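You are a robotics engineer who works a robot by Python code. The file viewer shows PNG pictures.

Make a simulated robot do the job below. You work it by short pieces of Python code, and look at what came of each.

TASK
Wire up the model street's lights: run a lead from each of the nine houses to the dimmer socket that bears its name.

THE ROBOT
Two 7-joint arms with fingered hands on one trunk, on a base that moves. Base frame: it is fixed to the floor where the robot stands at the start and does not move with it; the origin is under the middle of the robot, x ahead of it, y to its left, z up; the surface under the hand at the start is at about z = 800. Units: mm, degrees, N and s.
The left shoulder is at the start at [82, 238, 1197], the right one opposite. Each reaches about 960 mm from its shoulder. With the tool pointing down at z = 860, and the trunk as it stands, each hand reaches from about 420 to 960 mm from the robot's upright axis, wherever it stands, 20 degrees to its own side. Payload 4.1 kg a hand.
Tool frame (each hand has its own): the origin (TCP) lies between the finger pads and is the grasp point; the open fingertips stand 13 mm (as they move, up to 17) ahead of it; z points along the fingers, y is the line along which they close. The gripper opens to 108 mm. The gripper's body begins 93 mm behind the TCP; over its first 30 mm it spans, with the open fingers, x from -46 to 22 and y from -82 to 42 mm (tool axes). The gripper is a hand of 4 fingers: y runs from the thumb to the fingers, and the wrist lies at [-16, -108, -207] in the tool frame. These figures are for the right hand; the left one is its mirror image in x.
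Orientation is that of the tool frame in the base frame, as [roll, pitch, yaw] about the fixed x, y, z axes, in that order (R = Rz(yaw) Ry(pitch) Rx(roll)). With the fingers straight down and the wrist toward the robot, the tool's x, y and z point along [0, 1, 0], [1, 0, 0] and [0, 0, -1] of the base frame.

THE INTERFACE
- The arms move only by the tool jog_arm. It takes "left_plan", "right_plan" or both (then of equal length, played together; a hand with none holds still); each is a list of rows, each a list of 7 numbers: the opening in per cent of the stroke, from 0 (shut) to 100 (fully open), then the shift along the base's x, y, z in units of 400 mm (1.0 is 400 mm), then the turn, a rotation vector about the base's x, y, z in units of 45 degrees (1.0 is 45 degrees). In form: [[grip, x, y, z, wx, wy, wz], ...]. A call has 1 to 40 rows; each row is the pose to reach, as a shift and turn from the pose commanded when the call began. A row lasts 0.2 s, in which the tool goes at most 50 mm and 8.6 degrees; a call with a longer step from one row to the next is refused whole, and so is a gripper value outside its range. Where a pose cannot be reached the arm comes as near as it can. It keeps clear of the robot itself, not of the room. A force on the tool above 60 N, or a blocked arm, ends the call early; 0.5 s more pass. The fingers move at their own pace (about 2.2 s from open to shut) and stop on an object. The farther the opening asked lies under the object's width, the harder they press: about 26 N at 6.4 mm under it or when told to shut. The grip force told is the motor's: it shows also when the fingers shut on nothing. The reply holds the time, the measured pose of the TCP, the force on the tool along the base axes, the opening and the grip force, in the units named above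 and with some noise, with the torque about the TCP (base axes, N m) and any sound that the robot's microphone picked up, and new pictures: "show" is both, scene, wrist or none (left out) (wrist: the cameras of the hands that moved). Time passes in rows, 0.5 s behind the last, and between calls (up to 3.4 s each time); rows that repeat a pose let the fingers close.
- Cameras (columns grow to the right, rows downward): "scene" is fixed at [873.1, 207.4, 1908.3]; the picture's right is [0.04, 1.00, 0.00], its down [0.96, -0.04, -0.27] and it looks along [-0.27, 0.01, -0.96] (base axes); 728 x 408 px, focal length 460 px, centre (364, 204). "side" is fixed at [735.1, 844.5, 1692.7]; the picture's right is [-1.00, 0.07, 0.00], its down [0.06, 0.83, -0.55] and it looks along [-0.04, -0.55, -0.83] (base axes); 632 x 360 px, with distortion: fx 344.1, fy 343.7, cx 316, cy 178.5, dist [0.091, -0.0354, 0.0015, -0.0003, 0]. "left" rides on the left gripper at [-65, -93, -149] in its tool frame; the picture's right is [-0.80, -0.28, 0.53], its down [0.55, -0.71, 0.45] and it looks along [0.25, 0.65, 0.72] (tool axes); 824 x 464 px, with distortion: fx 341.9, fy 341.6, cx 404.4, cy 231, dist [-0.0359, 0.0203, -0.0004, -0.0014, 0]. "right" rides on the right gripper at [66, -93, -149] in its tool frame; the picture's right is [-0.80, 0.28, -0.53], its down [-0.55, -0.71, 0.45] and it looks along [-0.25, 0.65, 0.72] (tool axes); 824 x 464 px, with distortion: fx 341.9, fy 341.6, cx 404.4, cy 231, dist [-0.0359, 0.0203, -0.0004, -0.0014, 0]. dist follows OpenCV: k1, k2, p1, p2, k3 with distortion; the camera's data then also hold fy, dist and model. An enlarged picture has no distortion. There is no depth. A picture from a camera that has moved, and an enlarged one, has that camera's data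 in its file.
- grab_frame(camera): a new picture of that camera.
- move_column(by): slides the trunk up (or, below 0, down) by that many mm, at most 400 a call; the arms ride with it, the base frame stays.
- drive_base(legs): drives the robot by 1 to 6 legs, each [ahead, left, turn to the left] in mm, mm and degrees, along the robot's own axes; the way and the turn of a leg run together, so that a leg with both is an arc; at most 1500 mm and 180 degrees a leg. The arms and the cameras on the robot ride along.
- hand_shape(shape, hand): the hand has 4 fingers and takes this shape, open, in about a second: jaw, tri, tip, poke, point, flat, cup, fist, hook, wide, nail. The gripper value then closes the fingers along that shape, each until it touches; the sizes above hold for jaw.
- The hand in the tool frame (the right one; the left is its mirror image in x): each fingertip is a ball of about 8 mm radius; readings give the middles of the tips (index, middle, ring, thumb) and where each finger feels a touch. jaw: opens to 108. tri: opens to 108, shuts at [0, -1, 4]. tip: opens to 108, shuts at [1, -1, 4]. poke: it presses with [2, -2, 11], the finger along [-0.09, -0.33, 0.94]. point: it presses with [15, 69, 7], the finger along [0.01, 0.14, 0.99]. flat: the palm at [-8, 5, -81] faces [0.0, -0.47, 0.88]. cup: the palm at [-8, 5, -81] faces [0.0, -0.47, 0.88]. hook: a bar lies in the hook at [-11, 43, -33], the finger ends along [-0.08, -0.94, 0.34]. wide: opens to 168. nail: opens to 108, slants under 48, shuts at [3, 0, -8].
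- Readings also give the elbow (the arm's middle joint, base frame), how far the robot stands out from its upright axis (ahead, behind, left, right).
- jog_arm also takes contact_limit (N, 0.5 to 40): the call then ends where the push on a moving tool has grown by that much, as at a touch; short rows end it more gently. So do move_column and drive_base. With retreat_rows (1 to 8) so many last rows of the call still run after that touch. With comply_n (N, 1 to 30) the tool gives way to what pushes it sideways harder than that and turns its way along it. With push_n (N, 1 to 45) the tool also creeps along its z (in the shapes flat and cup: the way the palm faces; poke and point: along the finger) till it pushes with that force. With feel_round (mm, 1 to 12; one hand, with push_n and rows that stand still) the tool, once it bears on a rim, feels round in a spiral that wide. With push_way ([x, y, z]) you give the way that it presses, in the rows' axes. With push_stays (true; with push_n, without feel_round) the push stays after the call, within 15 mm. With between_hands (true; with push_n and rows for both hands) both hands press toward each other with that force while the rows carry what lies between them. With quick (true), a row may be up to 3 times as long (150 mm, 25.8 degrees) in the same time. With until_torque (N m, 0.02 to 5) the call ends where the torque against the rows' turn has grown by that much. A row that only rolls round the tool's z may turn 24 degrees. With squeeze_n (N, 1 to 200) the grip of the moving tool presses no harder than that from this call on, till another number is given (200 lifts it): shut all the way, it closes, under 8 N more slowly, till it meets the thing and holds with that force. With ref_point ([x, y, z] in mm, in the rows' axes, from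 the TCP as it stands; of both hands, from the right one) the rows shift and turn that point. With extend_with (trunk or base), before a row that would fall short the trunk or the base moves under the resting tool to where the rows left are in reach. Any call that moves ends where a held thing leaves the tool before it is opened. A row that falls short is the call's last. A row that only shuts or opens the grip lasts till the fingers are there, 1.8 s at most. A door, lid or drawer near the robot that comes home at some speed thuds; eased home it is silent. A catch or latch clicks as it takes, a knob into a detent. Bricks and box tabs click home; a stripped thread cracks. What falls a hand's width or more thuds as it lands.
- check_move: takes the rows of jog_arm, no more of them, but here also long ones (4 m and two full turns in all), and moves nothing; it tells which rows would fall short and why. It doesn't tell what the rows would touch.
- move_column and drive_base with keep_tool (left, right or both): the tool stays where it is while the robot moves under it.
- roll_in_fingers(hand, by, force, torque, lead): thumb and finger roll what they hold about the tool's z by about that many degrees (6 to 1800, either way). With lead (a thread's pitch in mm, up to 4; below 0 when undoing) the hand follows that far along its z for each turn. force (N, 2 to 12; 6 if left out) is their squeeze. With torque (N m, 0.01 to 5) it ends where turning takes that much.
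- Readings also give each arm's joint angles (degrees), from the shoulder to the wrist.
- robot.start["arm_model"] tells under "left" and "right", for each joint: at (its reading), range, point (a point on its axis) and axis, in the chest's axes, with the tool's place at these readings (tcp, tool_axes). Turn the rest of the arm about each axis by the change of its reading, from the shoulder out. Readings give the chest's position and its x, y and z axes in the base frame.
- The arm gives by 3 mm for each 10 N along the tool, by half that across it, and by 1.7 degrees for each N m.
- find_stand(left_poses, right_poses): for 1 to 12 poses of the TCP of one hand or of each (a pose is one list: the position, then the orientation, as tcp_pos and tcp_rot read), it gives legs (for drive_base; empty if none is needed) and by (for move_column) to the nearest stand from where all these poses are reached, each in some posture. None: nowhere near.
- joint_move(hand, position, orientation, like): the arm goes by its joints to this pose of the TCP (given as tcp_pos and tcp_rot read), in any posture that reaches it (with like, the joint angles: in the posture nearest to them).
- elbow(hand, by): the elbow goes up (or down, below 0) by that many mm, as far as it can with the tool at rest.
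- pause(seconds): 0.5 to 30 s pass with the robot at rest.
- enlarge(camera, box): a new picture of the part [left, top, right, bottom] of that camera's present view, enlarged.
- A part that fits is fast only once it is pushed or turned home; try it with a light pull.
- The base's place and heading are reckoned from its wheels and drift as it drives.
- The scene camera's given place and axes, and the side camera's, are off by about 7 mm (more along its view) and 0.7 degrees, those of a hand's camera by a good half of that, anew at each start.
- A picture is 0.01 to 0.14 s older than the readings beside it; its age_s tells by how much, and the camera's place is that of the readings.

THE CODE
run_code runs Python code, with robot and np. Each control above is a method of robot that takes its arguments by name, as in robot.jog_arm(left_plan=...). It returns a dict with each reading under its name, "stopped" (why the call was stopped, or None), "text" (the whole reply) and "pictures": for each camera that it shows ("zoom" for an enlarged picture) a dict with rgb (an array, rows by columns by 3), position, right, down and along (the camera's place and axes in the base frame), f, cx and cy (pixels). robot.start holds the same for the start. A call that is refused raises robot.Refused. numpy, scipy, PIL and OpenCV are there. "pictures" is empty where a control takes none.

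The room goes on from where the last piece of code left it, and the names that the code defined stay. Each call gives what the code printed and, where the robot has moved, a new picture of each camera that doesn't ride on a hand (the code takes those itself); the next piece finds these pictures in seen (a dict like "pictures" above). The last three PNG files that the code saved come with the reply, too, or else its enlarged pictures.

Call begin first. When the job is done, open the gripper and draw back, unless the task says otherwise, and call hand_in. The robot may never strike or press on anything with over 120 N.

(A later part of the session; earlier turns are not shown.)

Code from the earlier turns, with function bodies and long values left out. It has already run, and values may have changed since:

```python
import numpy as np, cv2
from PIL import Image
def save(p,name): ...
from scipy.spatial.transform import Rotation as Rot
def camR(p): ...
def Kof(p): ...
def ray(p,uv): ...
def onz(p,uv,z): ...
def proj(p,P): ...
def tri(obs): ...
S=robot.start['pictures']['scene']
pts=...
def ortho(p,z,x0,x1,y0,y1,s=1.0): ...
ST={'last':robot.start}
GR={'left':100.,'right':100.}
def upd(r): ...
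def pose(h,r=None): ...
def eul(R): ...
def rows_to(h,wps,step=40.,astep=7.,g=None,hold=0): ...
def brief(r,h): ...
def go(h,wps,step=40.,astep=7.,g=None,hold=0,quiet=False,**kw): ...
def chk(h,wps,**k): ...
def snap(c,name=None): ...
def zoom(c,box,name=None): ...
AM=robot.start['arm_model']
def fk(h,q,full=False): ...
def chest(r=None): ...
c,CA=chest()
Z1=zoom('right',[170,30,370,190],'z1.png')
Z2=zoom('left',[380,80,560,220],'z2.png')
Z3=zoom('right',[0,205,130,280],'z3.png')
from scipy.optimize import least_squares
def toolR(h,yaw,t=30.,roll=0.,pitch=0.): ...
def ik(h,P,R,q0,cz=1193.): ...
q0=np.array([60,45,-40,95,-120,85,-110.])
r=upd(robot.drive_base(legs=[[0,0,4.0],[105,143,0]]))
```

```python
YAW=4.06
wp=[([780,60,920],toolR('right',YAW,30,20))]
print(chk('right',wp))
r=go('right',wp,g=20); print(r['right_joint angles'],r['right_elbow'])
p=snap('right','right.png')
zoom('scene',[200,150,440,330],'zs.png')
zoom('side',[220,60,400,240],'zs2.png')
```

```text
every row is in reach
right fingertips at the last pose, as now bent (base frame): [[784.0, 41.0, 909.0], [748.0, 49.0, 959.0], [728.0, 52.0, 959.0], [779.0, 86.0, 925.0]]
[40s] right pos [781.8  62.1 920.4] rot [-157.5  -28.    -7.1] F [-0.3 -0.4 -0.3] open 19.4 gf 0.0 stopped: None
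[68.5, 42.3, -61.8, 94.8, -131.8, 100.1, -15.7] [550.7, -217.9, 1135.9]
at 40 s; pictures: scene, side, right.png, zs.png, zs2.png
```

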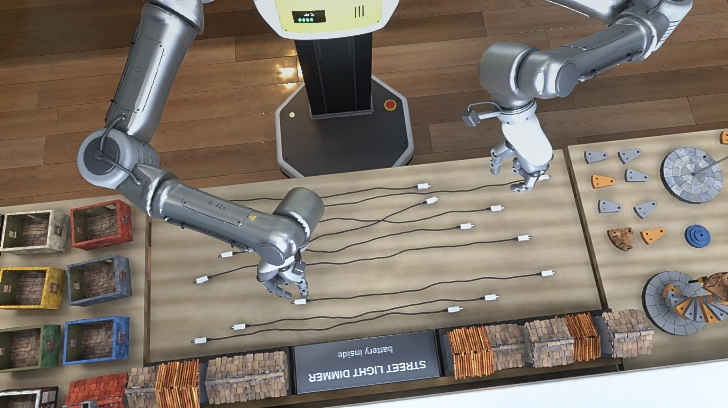

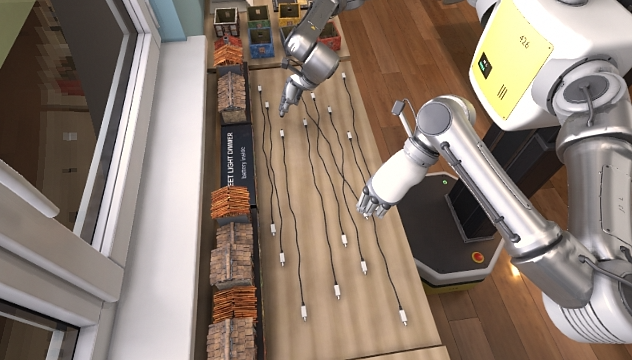

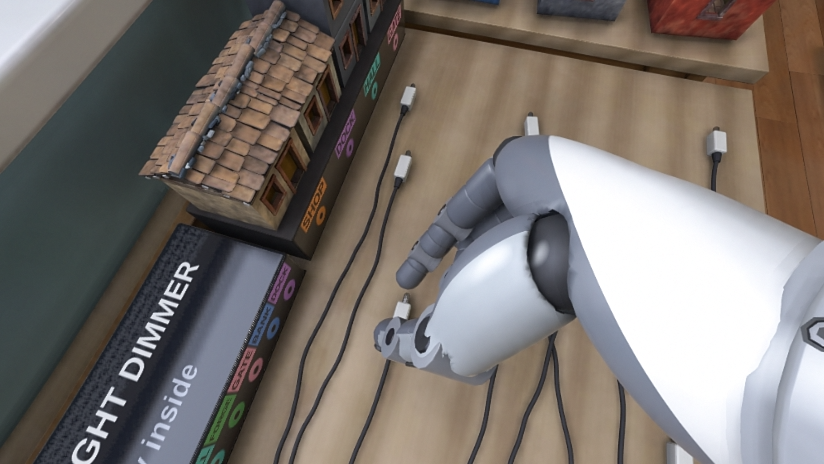

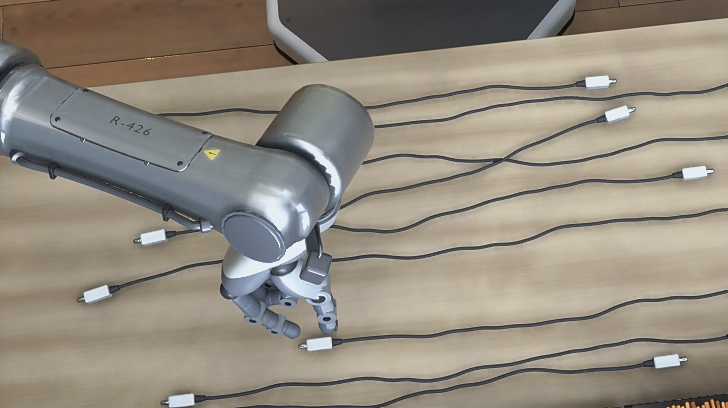

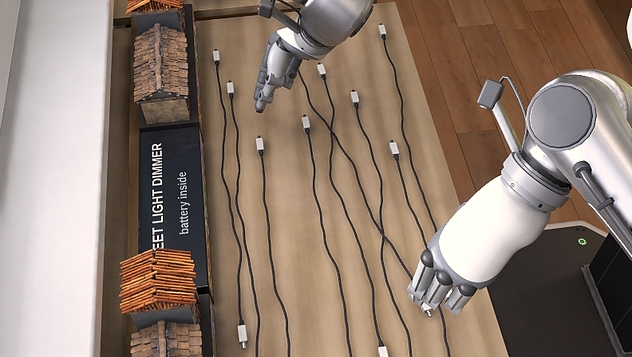

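```python
def rowframe(o,yaw):
    a=np.radians(yaw); return np.array(o,float),np.array([np.cos(a),np.sin(a),0]),np.array([-np.sin(a),np.cos(a),0])
O,Nn,U=rowframe([887,207,800],YAW)
UP=np.array([0,0,1.])
def W(d,u,z): return O+Nn*d+U*u+UP*(z-O[2])
def zoom_pts(c,P,margin=15,name=None,p=None,minw=0):
    p=p or snap(c); uv=proj(p,P); H,Wd=p['rgb'].shape[:2]
    lo=np.maximum(uv.min(0)-margin,0); hi=np.minimum(uv.max(0)+margin,[Wd,H])
    z=zoom(c,[lo[0],lo[1],hi[0],hi[1]],name)
    return z
def grabrec(c,P=None,margin=15):
    r=upd(robot.pause(seconds=0.5))
    p=snap(c); z=zoom_pts(c,P,margin,p=p) if P is not None else None
    return dict(h=c,full=p,zoom=z,tcp=pose(c,r) if c in('left','right') else None,r={k:v for k,v in r.items() if k!='pictures'})
DIM=[W(0,u,825) for u in np.linspace(140,-140,9)]
CAL=[]
views=[(W(-150,-150,900),toolR('right',YAW,40,0)),
       (W(-200,-60,900),toolR('right',YAW+15,45,10)),
       (W(-150,-60,900),toolR('right',YAW+50,30,0)),
       (W(-130,-120,910),toolR('right',YAW+85,10,0)),
       (W(-130,0,910),toolR('right',YAW+85,25,0)),
       (W(-120,-200,910),toolR('right',YAW+60,40,-10))]
for v in views:
    t=chk('right',[v])
    if not t.startswith('every'): print(t); continue
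    r=go('right',[v]); print(r['right_joint angles'])
    CAL.append(grabrec('right',DIM,25))
def sheet(ims,name,cols=2,scale=1.0):
    ims=[np.asarray(i['rgb'] if isinstance(i,dict) else i).astype(np.uint8) for i in ims]
    H=max(i.shape[0] for i in ims);Wd=max(i.shape[1] for i in ims); rows=(len(ims)+cols-1)//cols
    o=np.zeros((H*rows,Wd*cols,3),np.uint8)
    for k,i in enumerate(ims): o[(k//cols)*H:(k//cols)*H+i.shape[0],(k%cols)*Wd:(k%cols)*Wd+i.shape[1]]=i
    if scale!=1: o=cv2.resize(o,None,fx=scale,fy=scale,interpolation=cv2.INTER_AREA)
    Image.fromarray(o).save(name)
sheet([c['zoom'] for c in CAL],'sheet.png')
```

```text
[41s] right pos [746.2  45.  899.2] rot [180.  -40.1   4.3] F [ 0.8 -0.3 -0.6] open 19.4 gf 0.1 stopped: None
[79.0, 36.9, -86.1, 100.4, -137.9, 108.9, 2.0]
[43s] right pos [690.5 133.7 899.1] rot [-165.8  -44.1    9. ] F [-0.2  0.3  0.3] open 19.4 gf 0.2 stopped: None
[87.5, 33.2, -93.9, 111.9, -135.7, 98.4, 15.3]
[45s] right pos [743.7 136.3 901.9] rot [-179.9  -30.1   54.2] F [ 0.  -0.1  0.3] open 19.4 gf 0.1 stopped: None
[95.1, 41.7, -102.2, 107.3, -136.6, 69.3, -26.5]
[47s] right pos [765.2  79.4 909.9] rot [179.7 -10.1  89.4] F [0.3 0.3 0. ] open 19.4 gf 0.0 stopped: None
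[104.5, 48.9, -116.5, 98.6, -119.7, 38.6, -78.9]
[49s] right pos [757.3 196.6 910.3] rot [-179.8  -24.7   89.1] F [ 0.6  1.  -0.5] open 19.4 gf 0.0 stopped: None
[98.9, 41.6, -106.4, 96.1, -127.1, 37.3, -64.3]
[51s] right pos [780.3  -3.6 911. ] rot [166.7 -39.5  72.5] F [-0.1 -0.1  0.4] open 19.4 gf 0.0 stopped: None
[74.2, 66.8, -88.7, 115.3, -164.9, 52.8, -38.1]
at 51 s; pictures: scene, side, sheet.png
```

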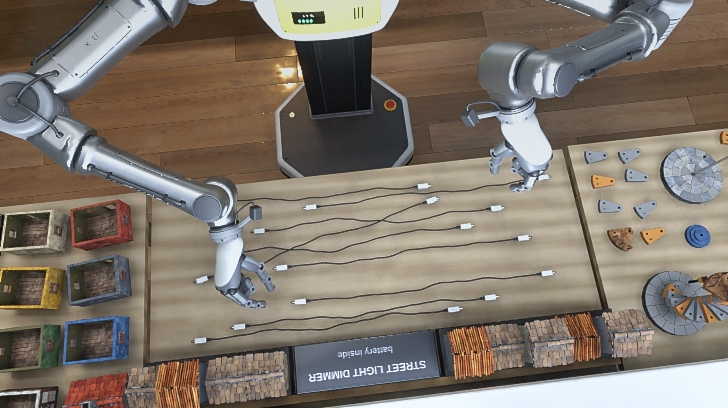

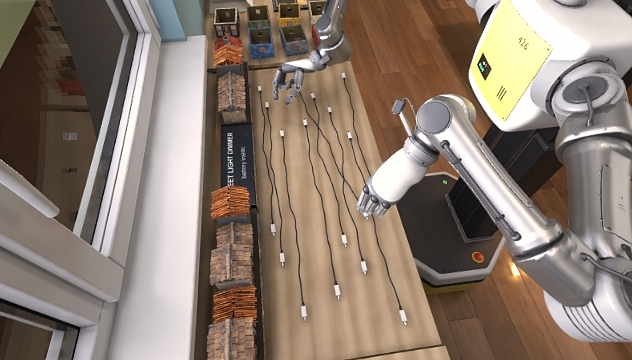

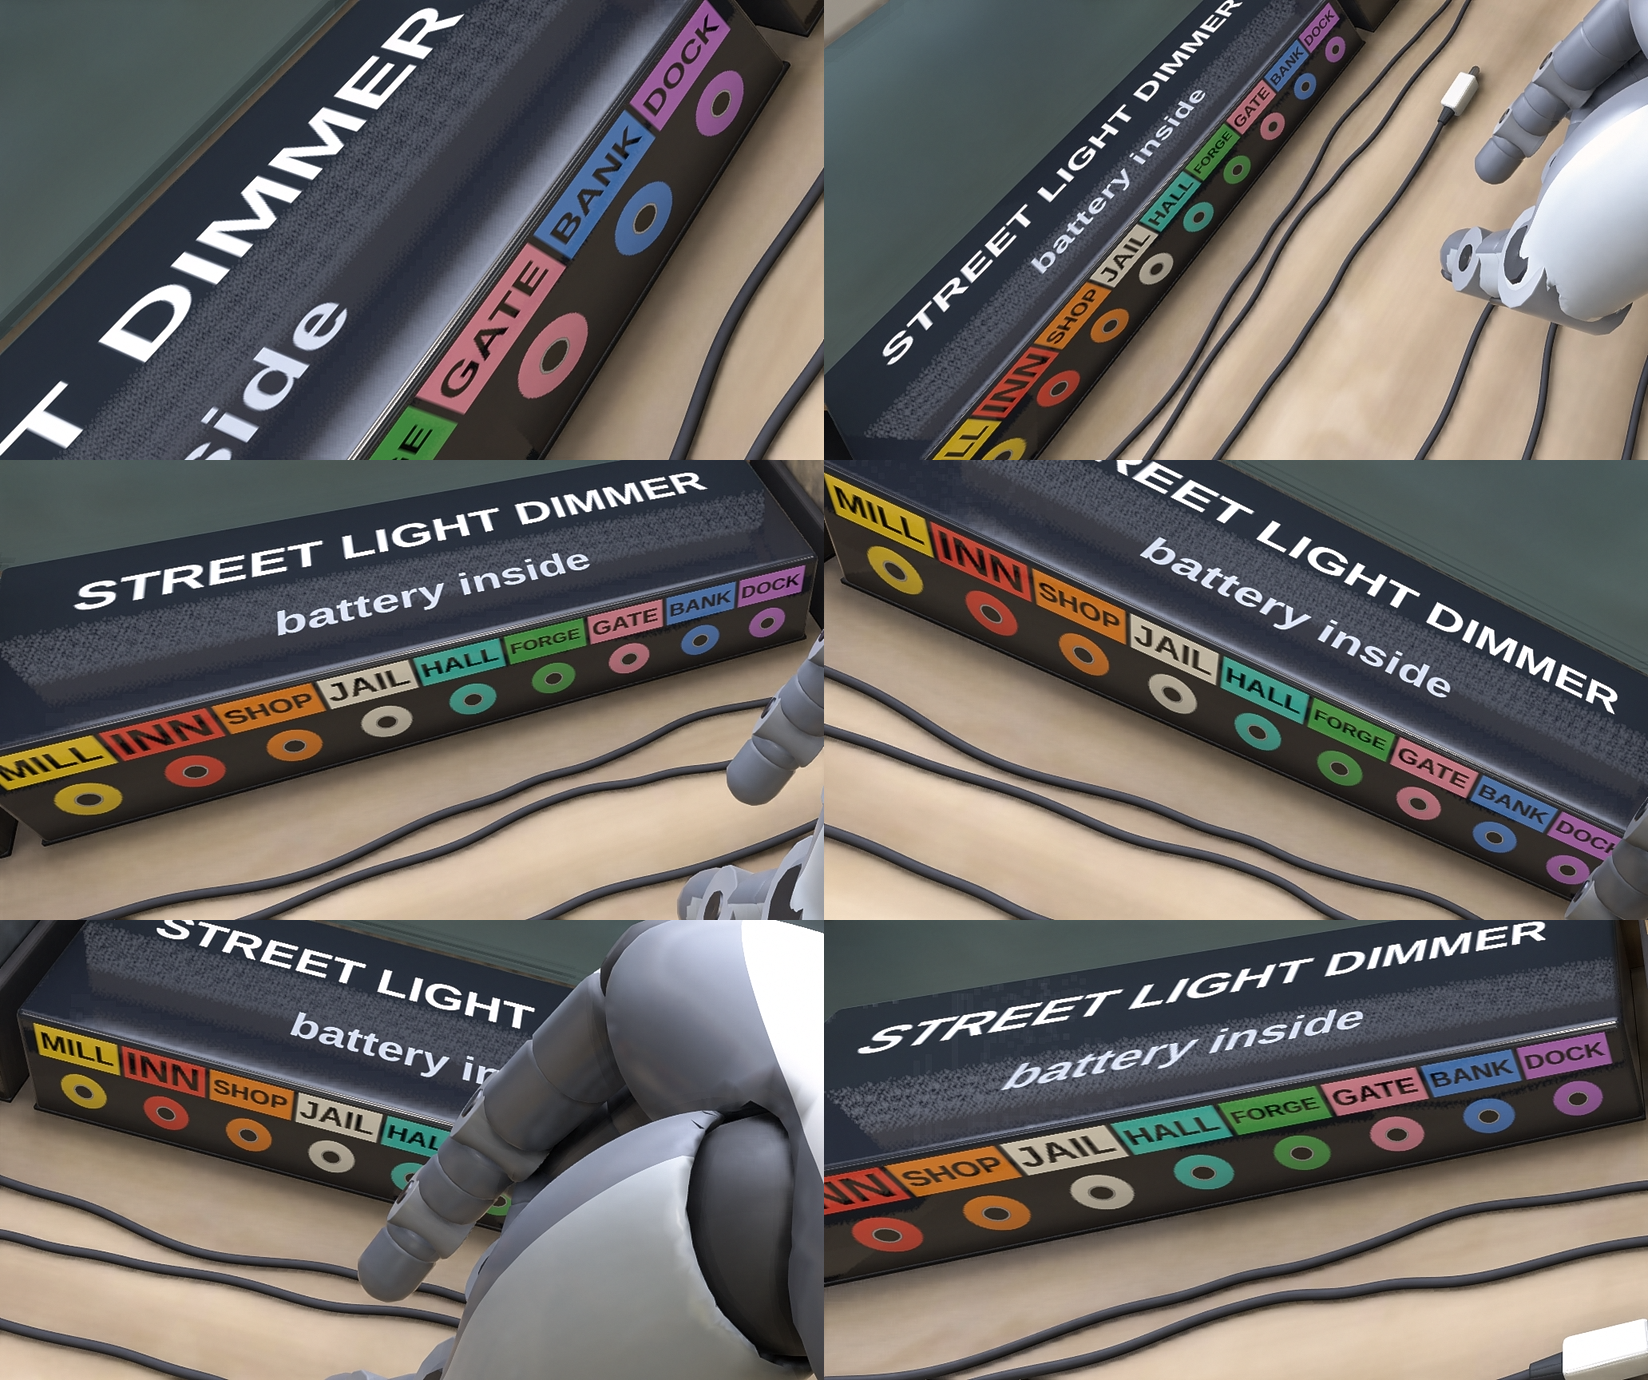

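```python
NAMES=['MILL','INN','SHOP','JAIL','HALL','FORGE','GATE','BANK','DOCK']
Zs=[c['zoom'] for c in CAL]
print(tri([(Zs[0],(719,103)),(Zs[1],(1335-824,48)),(Zs[2],(766,622-460)),(Zs[3],(1568-824,870-460)),(Zs[5],(1578-824,1098-920))]))
print(tri([(Zs[2],(88,799-460)),(Zs[3],(895-824,570-460)),(Zs[4],(83,1093-920))]))
print(tri([(Zs[1],(1198-824,216)),(Zs[2],(472,698-460)),(Zs[3],(1257-824,732-460)),(Zs[5],(1203-824,1172-920))]))
def rect(p,C,a,b,ha,hb,s=5.):
    """picture of the plane through C; columns along a, rows along b"""
    A,B=np.meshgrid(np.arange(-ha*s,ha*s+1)/s,np.arange(-hb*s,hb*s+1)/s)
    P=np.array(C)+A[...,None]*a+B[...,None]*b
    uv=proj(p,P.reshape(-1,3)).reshape(A.shape+(2,)).astype(np.float32)
    return cv2.remap(np.asarray(p['rgb']).astype(np.uint8),uv[...,0],uv[...,1],cv2.INTER_LINEAR,borderValue=0)
X,_=tri([(Zs[1],(1198-824,216)),(Zs[2],(472,698-460)),(Zs[3],(1257-824,732-460)),(Zs[5],(1203-824,1172-920))])
sheet([rect(z,X,-U,-UP,165,40,4) for z in Zs[1:4]],'sheet.png',cols=1)
print(CAL[0]['full']['position'],CAL[0]['full']['right'].tolist(),CAL[0]['zoom']['cx'],CAL[0]['tcp'][0])
```

```text
(array([885.54,  71.3 , 821.26]), [0.8572661012711774, 1.984481505162272, 1.186370280157156, 0.7077114948004358, 0.9383725661261615])
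(array([864.31, 332.51, 825.23]), [1.5311616658820328, 0.5605257045621724, 0.9793110563709455])
(array([875.52, 202.87, 822.56]), [1.207634842699262, 1.3453129711956886, 0.7783247312288902, 0.9859375138004338])
[ 695.6  136.  1055.9] [-0.9299, -0.3536, -0.1014] 1177.7 [746.3  45.  899.1]
at 51 s; pictures: sheet.png
```

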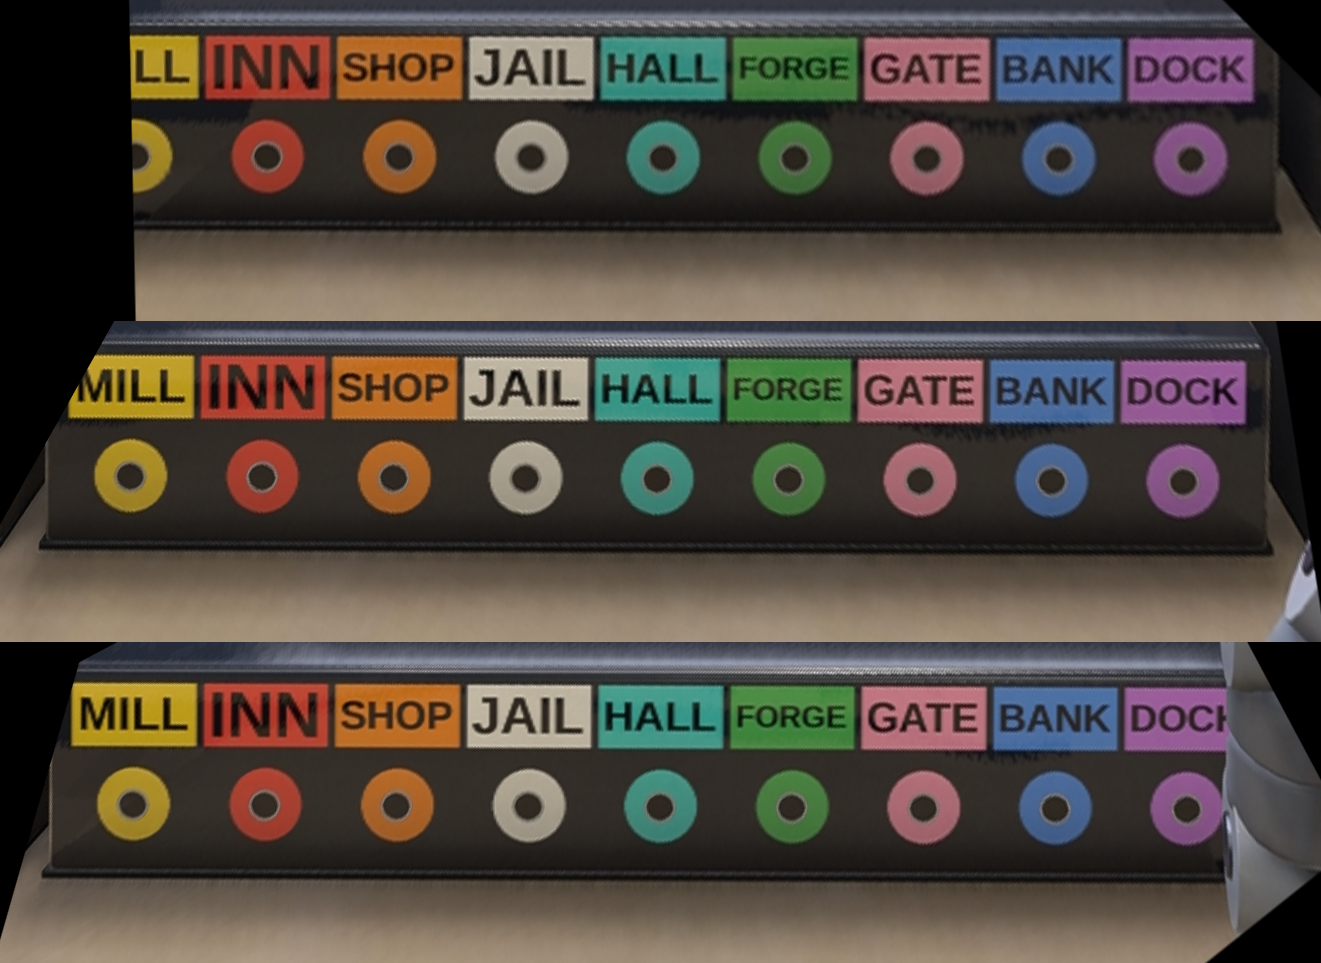

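```python
O,Nn,U=rowframe([875.3,202.5,800],4.5); YAW=4.5
DIM=[W(0,u,822.5) for u in np.linspace(132,-132,9)]
def ring_tmpl(s=5.,ro=9.1,ri=3.4,h=11):
    A,B=np.meshgrid(np.arange(-h*s,h*s+1)/s,np.arange(-h*s,h*s+1)/s); rr=np.hypot(A,B)
    return (np.clip((ro-rr)*2+.5,0,1)*np.clip((rr-ri)*2+.5,0,1)).astype(np.float32)
TM=ring_tmpl()
def subpix(m):
    j,i=np.unravel_index(m.argmax(),m.shape); dx=dy=0
    if 0<i<m.shape[1]-1: dx=0.5*(m[j,i-1]-m[j,i+1])/(m[j,i-1]-2*m[j,i]+m[j,i+1])
    if 0<j<m.shape[0]-1: dy=0.5*(m[j-1,i]-m[j+1,i])/(m[j-1,i]-2*m[j,i]+m[j+1,i])
    return i+dx,j+dy,m[j,i]
def find_ring(p,C,srch=8):
    if ((np.array(C)-p['position'])@p['along'])<20: return None,None,0
    im=rect(p,C,-U,-UP,11+srch,11+srch).max(2).astype(np.float32)
    m=cv2.matchTemplate(im,TM,cv2.TM_CCOEFF_NORMED); i,j,sc=subpix(m)
    X=np.array(C)-U*(i/5-srch)-UP*(j/5-srch)
    return proj(p,X)[0],X,sc
for k,c in enumerate(CAL):
    print(k,[round(float(find_ring(c['zoom'],C)[2]),2) for C in DIM])
r=go('right',[(W(-270,-330,1020),toolR('right',YAW+50,15))])
CALL=[]
views=[(W(-150,150,900),toolR('left',YAW,40,0)),
       (W(-200,60,900),toolR('left',YAW-15,45,10)),
       (W(-150,60,900),toolR('left',YAW-50,30,0)),
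       (W(-130,120,910),toolR('left',YAW-85,10,0)),
       (W(-130,0,910),toolR('left',YAW-85,25,0)),
       (W(-120,200,910),toolR('left',YAW-60,40,-5)),
       (W(-100,90,890),toolR('left',YAW-10,35,0))]
for v in views:
    t=chk('left',[v])
    if not t.startswith('every'): print(t); continue
    r=go('left',[v],g=20); print(r['left_joint angles'])
    CALL.append(grabrec('left',DIM,25))
    print([round(float(find_ring(CALL[-1]['zoom'],C)[2]),2) for C in DIM])
sheet([c['zoom'] for c in CALL],'sheet.png',scale=0.7)
```

```text
0 [0.0, 0.0, 0.0, 0.0, 0.0, 0.01, 0.98, 0.98, 0.98]
1 [0.49, 0.97, 0.98, 0.98, 0.98, 0.97, 0.97, 0.97, 0.97]
2 [0.98, 0.97, 0.98, 0.98, 0.98, 0.97, 0.98, 0.98, 0.97]
3 [0.98, 0.97, 0.97, 0.98, 0.98, 0.97, 0.98, 0.98, 0.86]
4 [0.98, 0.97, 0.98, 0.98, 0.57, 0.19, 0.33, 0.34, 0.35]
5 [0.1, 0.97, 0.98, 0.98, 0.98, 0.97, 0.98, 0.98, 0.98]
[53s] right pos [ 632.1 -147.4 1019.3] rot [-179.9  -15.3   54.7] F [ 0.3  0.  -0.8] open 19.4 gf 0.1 stopped: None
[56s] left pos [716.  340.2 899.8] rot [-179.9   40.3 -175.4] F [-0.4  0.5 -0.1] open 22.1 gf 0.1 stopped: None
[82.0, 36.4, -88.9, 101.6, -134.1, 109.0, 5.9]
[0.83, 0.83, 0.81, 0.22, 0.0, 0.0, 0.0, 0.0, 0.0]
[57s] left pos [671.3 246.7 899.6] rot [-166.1   43.8  179.4] F [ 0.1  0.5 -0.1] open 22.1 gf 0.1 stopped: None
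[89.5, 31.3, -96.6, 112.7, -133.5, 98.7, 19.4]
[0.95, 0.94, 0.94, 0.94, 0.93, 0.91, 0.91, 0.9, 0.88]
[59s] left pos [719.4 252.6 900.7] rot [179.7  30.2 134.1] F [ 0.5 -0.8  0. ] open 22.1 gf 0.1 stopped: None
[97.2, 39.4, -106.1, 109.3, -137.3, 70.1, -20.5]
[0.97, 0.96, 0.97, 0.98, 0.97, 0.96, 0.97, 0.97, 0.97]
[62s] left pos [737.  311.  909.6] rot [-179.6   10.2   99.4] F [ 0.2 -0.7 -0.1] open 22.1 gf 0.0 stopped: None
[107.6, 46.3, -121.6, 100.4, -121.5, 36.9, -71.8]
[0.97, 0.95, 0.96, 0.97, 0.95, 0.95, 0.96, 0.92, 0.74]
[64s] left pos [743.4 190.9 910.5] rot [179.8  24.6  99.8] F [ 0.   0.  -0.3] open 22.1 gf 0.1 stopped: None
[101.0, 39.9, -109.3, 98.9, -131.2, 38.8, -56.1]
[0.09, 0.3, 0.28, 0.3, 0.87, 0.95, 0.96, 0.96, 0.95]
[66s] left pos [740.9 394.6 910.3] rot [173.4  40.  120.2] F [ 0.5 -0.6  0.3] open 22.1 gf 0.1 stopped: None
[83.3, 66.1, -100.0, 115.4, -161.6, 49.5, -30.1]
[0.97, 0.96, 0.96, 0.97, 0.95, 0.77, 0.56, 0.33, 0.26]
[68s] left pos [769.4 284.3 889.7] rot [179.8  35.  174.2] F [-0.4  0.2  0.3] open 22.1 gf 0.0 stopped: None
[82.9, 30.4, -87.6, 89.5, -135.4, 99.8, -9.6]
[0.96, 0.95, 0.96, 0.96, 0.95, 0.72, 0.0, 0.0, 0.0]
at 69 s; pictures: scene, side, sheet.png
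```

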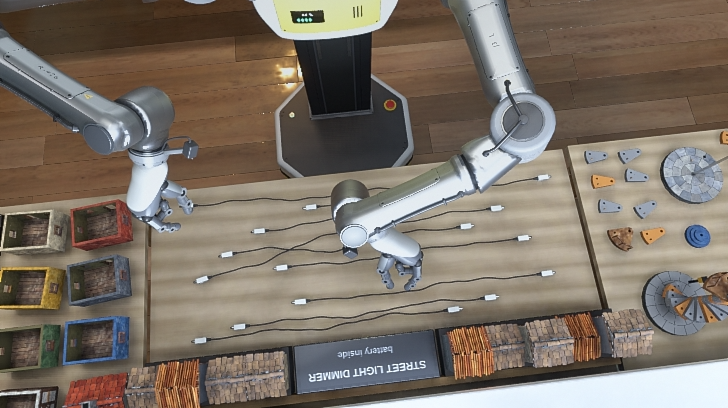

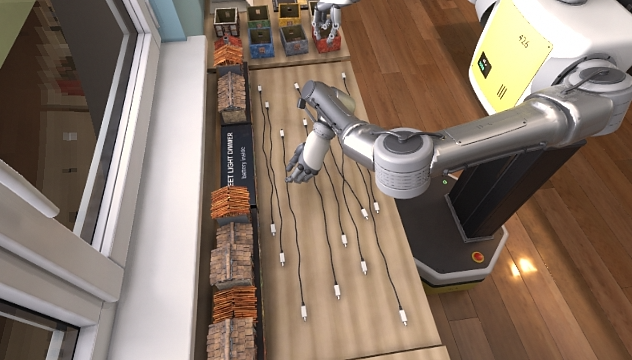

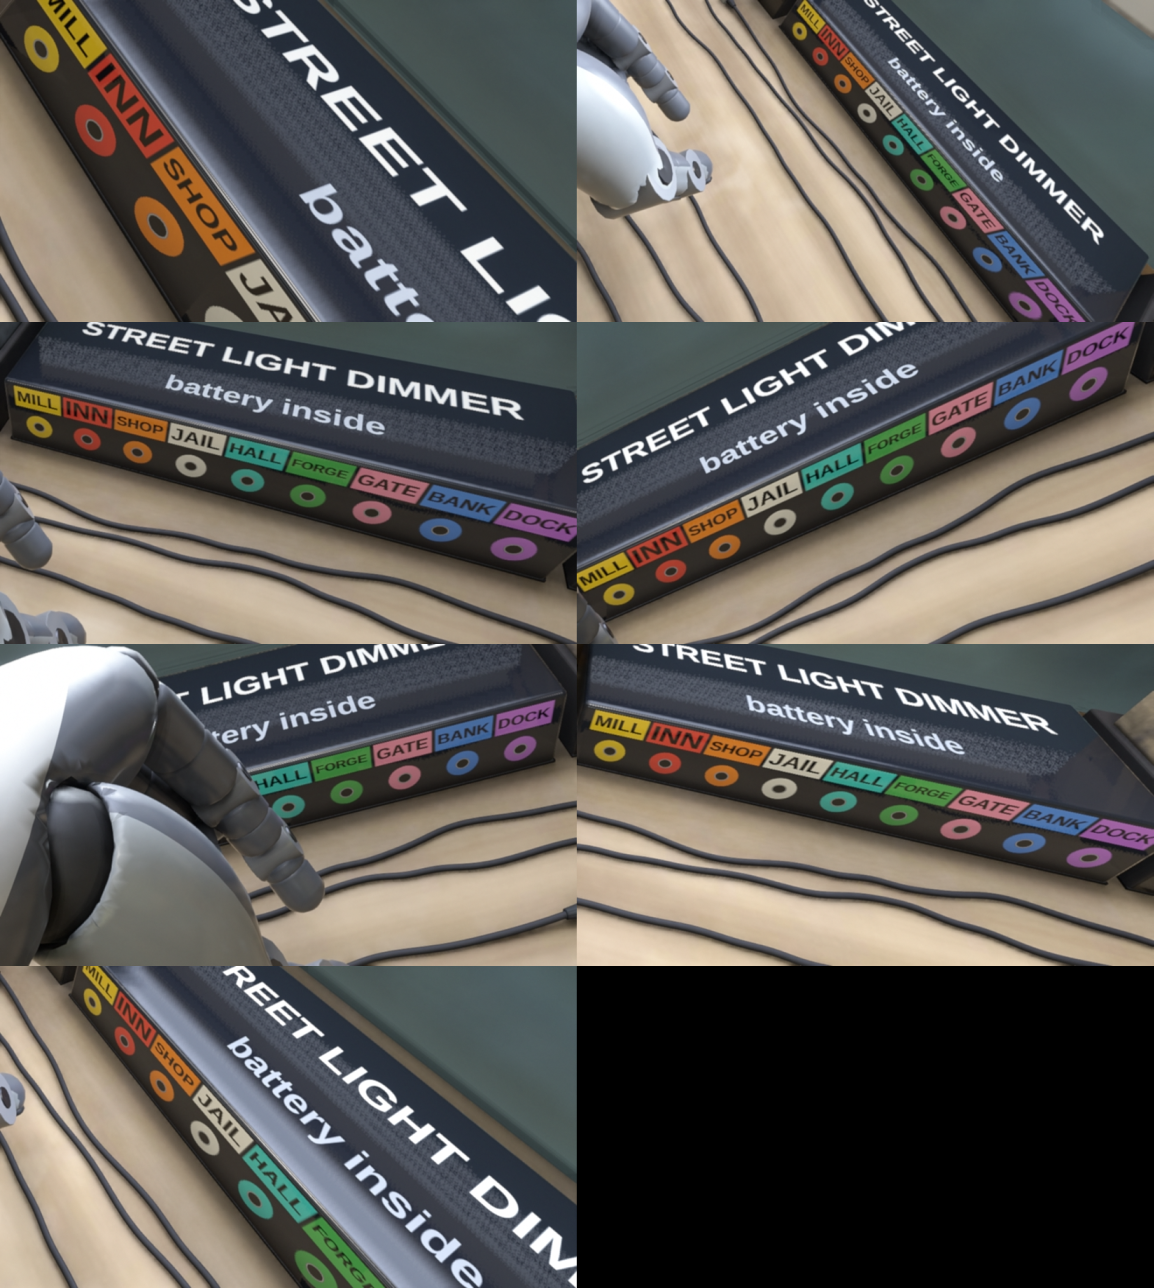

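```python
CORR={'left':np.zeros(6),'right':np.zeros(6),'scene':np.zeros(6),'side':np.zeros(6)}
def corr(p,c):
    q=dict(p); R=camR(p).T
    u_,_,vt=np.linalg.svd(R); R=u_@vt
    q['position']=np.array(p['position'])+R@c[:3]; R2=R@cv2.Rodrigues(np.radians(np.array(c[3:6],float)))[0]
    q['right'],q['down'],q['along']=R2[:,0],R2[:,1],R2[:,2]; return q
OBS=[]
for rec in CAL+CALL:
    for k,C in enumerate(DIM):
        uv,X,sc=find_ring(rec['zoom'],C,10)
        if sc>0.93: OBS.append((rec,k,uv))
print(len(OBS))
def res(x):
    o,n,u=rowframe(x[:3],x[3]); out=[]
    cc={'right':x[5:11],'left':x[11:17]}
    for rec,k,uv in OBS:
        p=corr(rec['zoom'],cc[rec['h']]); P=o+u*(4-k)*x[4]
        out+=list((proj(p,P)[0]-uv)/p['f']*((P-p['position'])@p['along']))
    return np.r_[out,x[5:8]*.05,x[8:11]*.5,x[11:14]*.05,x[14:17]*.5]
s=least_squares(res,np.r_[875.3,202.5,822.5,4.5,33,np.zeros(12)])
print(s.x,np.sqrt(np.mean(s.fun[:-12]**2)))
rr=s.fun[:-12].reshape(-1,2)
for rec in CAL+CALL:
    m=[i for i,o in enumerate(OBS) if o[0] is rec]
    if m: print(rec['h'],len(m),rr[m].mean(0),rr[m].std(0))
J=s.jac; print(np.sqrt(np.diag(np.linalg.inv(J.T@J)))*0.3)
```

```text
85
[877.26 202.07 817.3    4.18  33.07  -1.38   1.71   3.53   0.04   0.29  -0.24   0.18  -1.19  -7.79  -0.26   0.33   0.07] 0.6617164817238975
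right 3 [-0.86 -1.02] [0.07 0.01]
right 8 [0.23 0.33] [0.07 0.03]
right 9 [1.05 0.35] [0.08 0.06]
right 8 [-0.37 -0.49] [0.28 0.13]
right 4 [-1.38  0.62] [0.03 0.05]
right 8 [-0.03 -0.17] [0.24 0.11]
left 3 [1.65 0.37] [0.09 0.03]
left 9 [0.44 0.39] [0.15 0.09]
left 9 [-0.63 -0.88] [0.52 0.08]
left 9 [0.37 0.26] [0.06 0.27]
left 4 [0.14 0.6 ] [0.01 0.06]
left 6 [-0.51 -0.94] [0.05 0.05]
left 5 [-0.82  0.83] [0.18 0.04]
[0.15 0.09 0.3  0.04 0.02 0.45 0.61 0.31 0.09 0.08 0.05 0.45 0.51 0.29 0.07 0.08 0.04]
at 69 s; pictures: none, as the robot has not moved
```

```python
CORR['right']=s.x[5:11].copy(); CORR['left']=s.x[11:17].copy()
O,Nn,U=rowframe([s.x[0],s.x[1],800],s.x[3]); YAW=float(s.x[3]); ZS=817.3
def toRow(P): P=np.array(P)-O; return np.stack([P@Nn,P@U,P[...,2]+800],-1)
for k,v in pts.items(): print(k,toRow(onz(S,v,806)[0]))
def tips(h,r=None):
    r=r or ST['last']; p,R=pose(h,r); return p+R.apply(np.array(r[h+'_fingertips']))
r=go('left',[(W(-135,40,830),toolR('left',YAW-80,30))],g=14)
print(tips('left'))
snap('left','left.png')
```

```text
p1a [-355.43 -395.32  806.  ]
p1b [-338.03  194.64  806.  ]
p2a [-316.93  -92.19  806.  ]
p2b [-325.66  502.01  806.  ]
p3a [-270.67 -218.93  806.  ]
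p3b [-259.79  368.23  806.  ]
p4a [-170.27 -362.62  806.  ]
p4b [-299.17  211.35  806.  ]
p5a [-226.06 -303.58  806.  ]
p5b [-223.74  283.78  806.  ]
p6a [-176.67 -174.04  806.  ]
p6b [-177.58  418.81  806.  ]
p7a [ -91.67 -135.28  806.  ]
p7b [-87.68 455.45 806.  ]
p8a [ -51.68 -280.13  806.  ]
p8b [-47.99 311.95 806.  ]
p9a [ -31.08 -370.51  806.  ]
p9b [-31.03 220.78 806.  ]
tblNL [-397.46  565.5   806.  ]
tblNR [-397.02 -481.8   806.  ]
tblFR [  10.15 -484.24  806.  ]
tblFL [ 12.18 566.12 806.  ]
[71s] left pos [739.2 232.1 828.6] rot [-179.8   29.7  104.4] F [-0.4  0.  -0.3] open 13.4 gf 0.0 stopped: None
[[754.18 233.59 824.2 ]
 [727.23 262.94 868.83]
 [718.9  281.44 867.34]
 [724.23 226.83 825.77]]
at 71 s; pictures: scene, side, left.png
```

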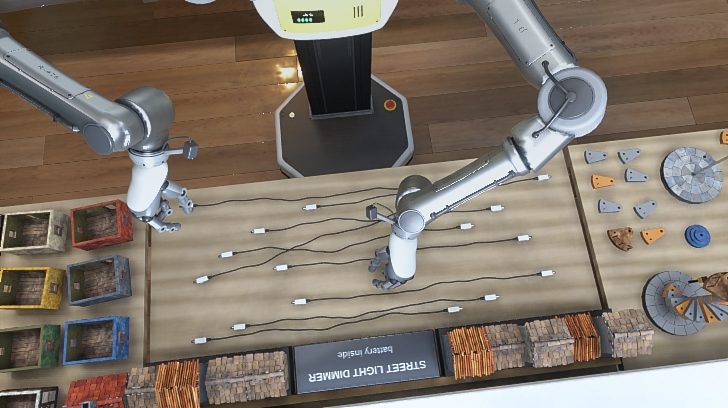

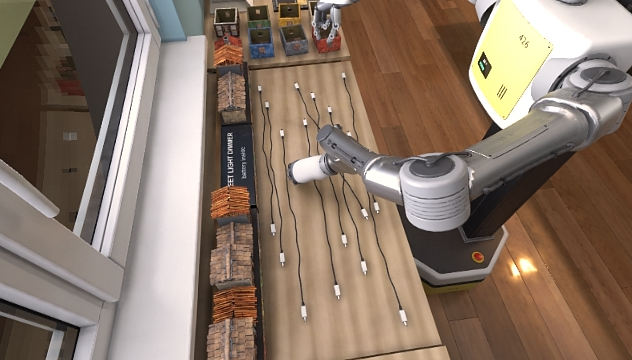

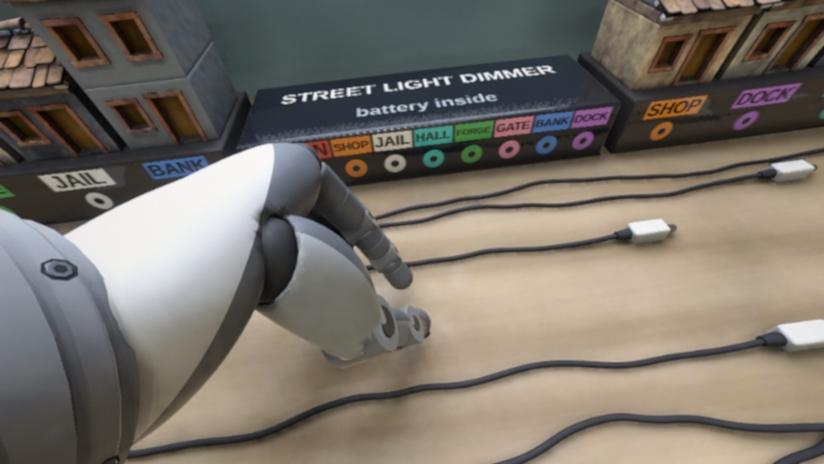

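```python
p,R=pose('left')
r=go('left',[(p-UP*14,None)],step=4,contact_limit=2.5)
if not r['stopped']:
    p,R=pose('left'); r=go('left',[(p-UP*12,None)],step=1,contact_limit=2)
print(r['text']); print(tips('left'))
r=upd(robot.pause(seconds=1)); print(r['left_mean force'],pose('left')[0],tips('left'))
snap('left','left.png')
```

```text
[73s] left pos [739.  232.  815.8] rot [-179.8   30.   104.4] F [-0.6 -0.2  0.5] open 13.4 gf 0.2 stopped: None
[74s] left pos [739.1 232.1 813.1] rot [-179.8   30.   104.4] F [0.  1.2 0.1] open 13.8 gf 0.2 stopped: stopped in row 5 (left hand): the force on the tool changed by as much as was asked; the commanded pose now lies on the row's line, as far along as the tool got
clock: 74.1
left_tcp_pos: [739.1, 232.1, 813.1]
left_tcp_rot: [-179.8, 30.0, 104.4]
left_wrist_force: [0.0, 1.2, 0.1]
left_ft_torque: [0.0, 0.02, -0.01]
left_opening: 13.8
left_finger_force: 0.2
left_shape: tip
left_fingertips: [[0.2, 14.9, 4.9], [8.6, -4.1, -51.2], [26.7, -7.6, -59.8], [0.2, -15.8, 3.2]]
left_joint angles: [82.4, 42.4, -102.0, 98.4, -151.1, 41.3, -47.7]
left_elbow: [513.2, 559.4, 1206.1]
right_tcp_pos: [633.0, -148.5, 1019.5]
right_tcp_rot: [-179.7, -15.1, 54.4]
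right_wrist_force: [0.3, 0.0, -1.2]
right_ft_torque: [0.02, -0.02, -0.01]
right_opening: 19.4
right_finger_force: 0.0
right_shape: tip
right_fingertips: [[0.5, 19.0, 5.0], [-9.9, -3.9, -51.6], [-27.2, -7.9, -59.7], [-0.8, -18.6, 3.2]]
right_joint angles: [89.6, 93.9, -88.5, 130.8, -119.7, 69.4, -70.2]
right_elbow: [345.6, -414.4, 1328.9]
left joints allow a turn about the tool's z of: [170.0, -360.0]
trunk travel left (down, up): [-705.0, 235.0]
robot x, y, heading: [95.4, 150.1, 4.3]
stands out: [690.0, 289.0, 458.0, 664.0]
chest position: [99.4, 150.4, 1198.4]
chest axes: [[0.9976, 0.0695, -0.0039], [-0.0695, 0.9976, 0.001], [0.004, -0.0007, 1.0]]
stopped in row 5 (left hand): the force on the tool changed by as much as was asked; the commanded pose now lies on the row's line, as far along as the tool got
[[754.09 233.57 808.71]
 [727.08 263.14 853.15]
 [718.75 281.63 851.56]
 [724.13 226.81 810.28]]
[-0.12, 0.15, -0.05] [739.1 232.  813.2] [[754.09 233.47 808.81]
 [727.08 263.04 853.25]
 [718.75 281.53 851.66]
 [724.13 226.71 810.38]]
at 75 s; pictures: scene, side, left.png
```

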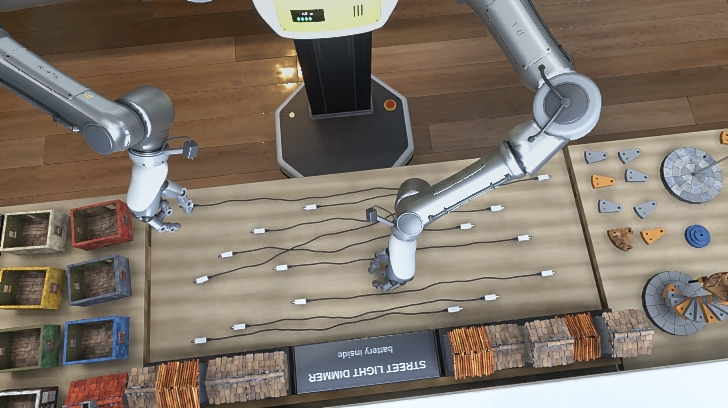

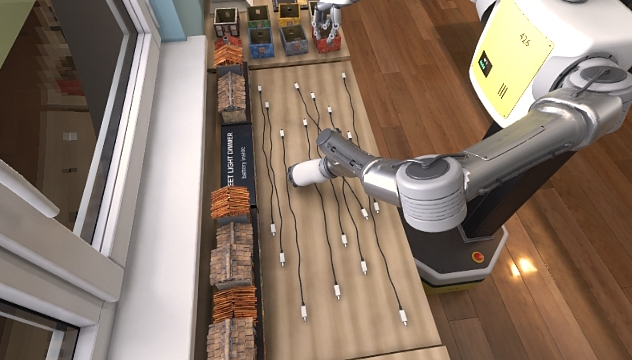

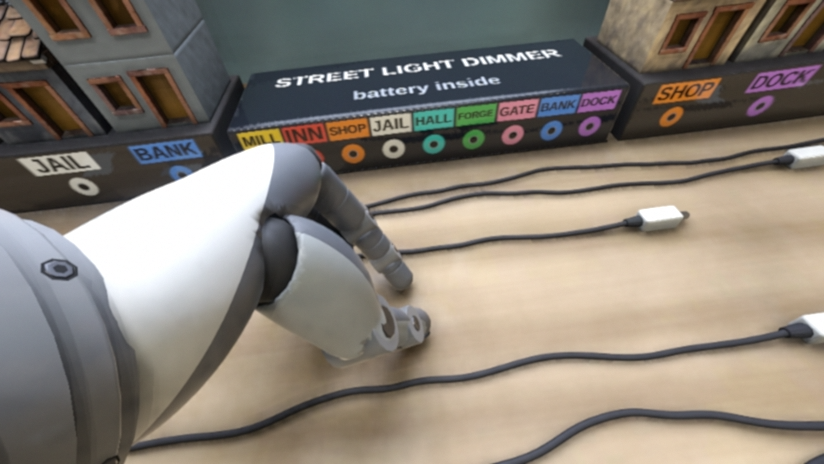

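```python
def rel(h,d,n=1,hold=0,g=None,rv=(0,0,0),**kw):
    g=GR[h] if g is None else g; GR[h]=g
    rows=[[float(g)]+[float(x)/400*i/n for x in d]+[float(x)/45*i/n for x in rv] for i in range(1,n+1)]
    rows+=[rows[-1]]*hold
    return upd(robot.jog_arm(**{h+'_plan':rows},**kw))
for i in range(6):
    r=rel('left',[0,0,-1],hold=4)
    print(pose('left')[0],r.get('left_mean force'),tips('left')[[0,3],2],[k for k in r if 'touch' in k])
    if r['left_mean force'][2]>3: break
print(r['text'])
r=rel('left',[0,0,30],n=3)
```

```text
[739.3 232.3 812.8] [0.12, -0.2, 2.09] [809.69 809.98] ['left_touch']
[739.8 232.4 812.8] [0.04, -0.67, 4.56] [808.78 809.98] ['left_touch']
clock: 77.6
left_tcp_pos: [739.8, 232.4, 812.8]
left_tcp_rot: [-179.8, 30.0, 104.4]
left_wrist_force: [0.6, -1.6, 4.6]
left_mean force: [0.04, -0.67, 4.56]
left_ft_torque: [-0.03, 0.06, 0.0]
left_opening: 14.4
left_finger_force: 0.0
left_shape: tip
left_fingertips: [[-0.2, 15.0, 4.7], [8.6, -4.1, -51.2], [26.7, -7.6, -59.8], [0.2, -15.8, 3.2]]
left_touch: [[5.6, 16.3, 13.0], -, -, [6.6, -17.4, 11.8]]
left_joint angles: [82.2, 42.4, -101.9, 98.3, -151.2, 41.2, -47.7]
left_elbow: [513.2, 559.4, 1206.1]
right_tcp_pos: [632.9, -148.7, 1019.5]
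right_tcp_rot: [-179.7, -15.1, 54.4]
right_wrist_force: [1.0, -0.5, 0.3]
right_mean force: [0.04, -0.09, 0.12]
right_ft_torque: [0.01, -0.02, 0.02]
right_opening: 19.4
right_finger_force: 0.0
right_shape: tip
right_fingertips: [[0.5, 19.0, 5.0], [-9.9, -3.9, -51.6], [-27.2, -7.9, -59.7], [-0.8, -18.6, 3.2]]
right_joint angles: [89.6, 93.9, -88.5, 130.8, -119.7, 69.4, -70.2]
right_elbow: [345.6, -414.4, 1328.9]
left joints allow a turn about the tool's z of: [170.0, -360.0]
trunk travel left (down, up): [-705.0, 235.0]
robot x, y, heading: [95.4, 150.1, 4.3]
stands out: [690.0, 289.0, 458.0, 665.0]
chest position: [99.1, 150.1, 1198.4]
chest axes: [[0.9976, 0.0694, -0.0036], [-0.0694, 0.9976, 0.0012], [0.0037, -0.001, 1.0]]
at 79 s; pictures: scene, side
```

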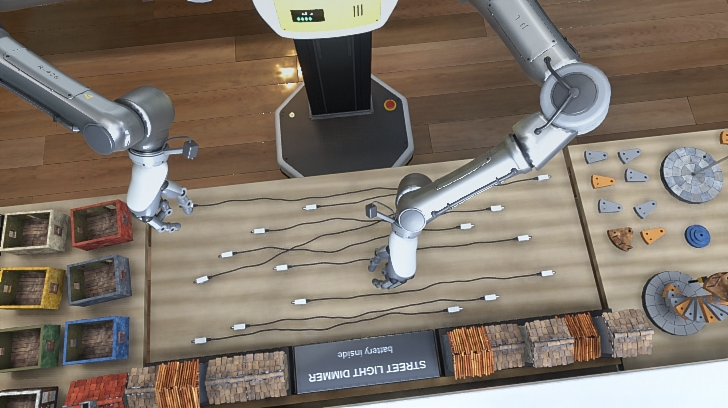

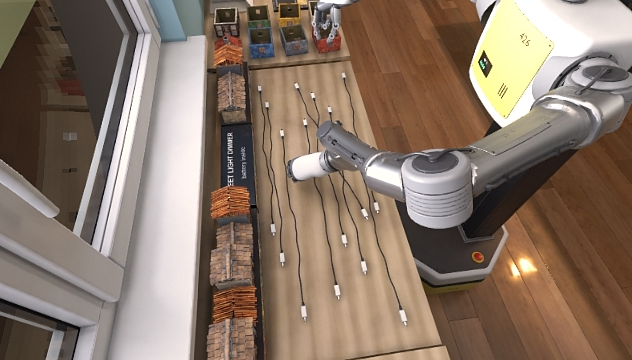

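```python
ZT=799.0
PP=W(-95,-140,805)
PV=[]
for v in [(W(-95,-100,850),toolR('left',YAW-90,30)),(W(-150,-120,850),toolR('left',YAW-30,40)),(W(-110,-50,850),toolR('left',YAW-60,45,20))]:
    t=chk('left',[v])
    if not t.startswith('every'): print(t); continue
    r=go('left',[v],g=25); upd(robot.pause(seconds=0.5))
    p=corr(snap('left'),CORR['left'])
    z=corr(zoom_pts('left',[PP+U*30+Nn*15,PP-U*30-Nn*15,PP+U*30-Nn*15,PP-U*30+Nn*15],10,p=p),CORR['left']); PV.append(z)
sheet(PV,'sheet.png',cols=1)
```

```text
[80s] left pos [789.7  95.4 851.3] rot [-179.6   29.8   94.6] F [ 0.3 -0.1 -0.3] open 24.7 gf 0.1 stopped: None
[83s] left pos [736.   71.3 849.6] rot [179.6  40.  154.3] F [-0.1  0.6  0.6] open 24.8 gf 0.0 stopped: None
[85s] left pos [772.  143.9 849.5] rot [-152.6   41.5  143.3] F [-0.7  0.7 -0.6] open 24.8 gf 0.1 stopped: None
at 85 s; pictures: scene, side, sheet.png
```

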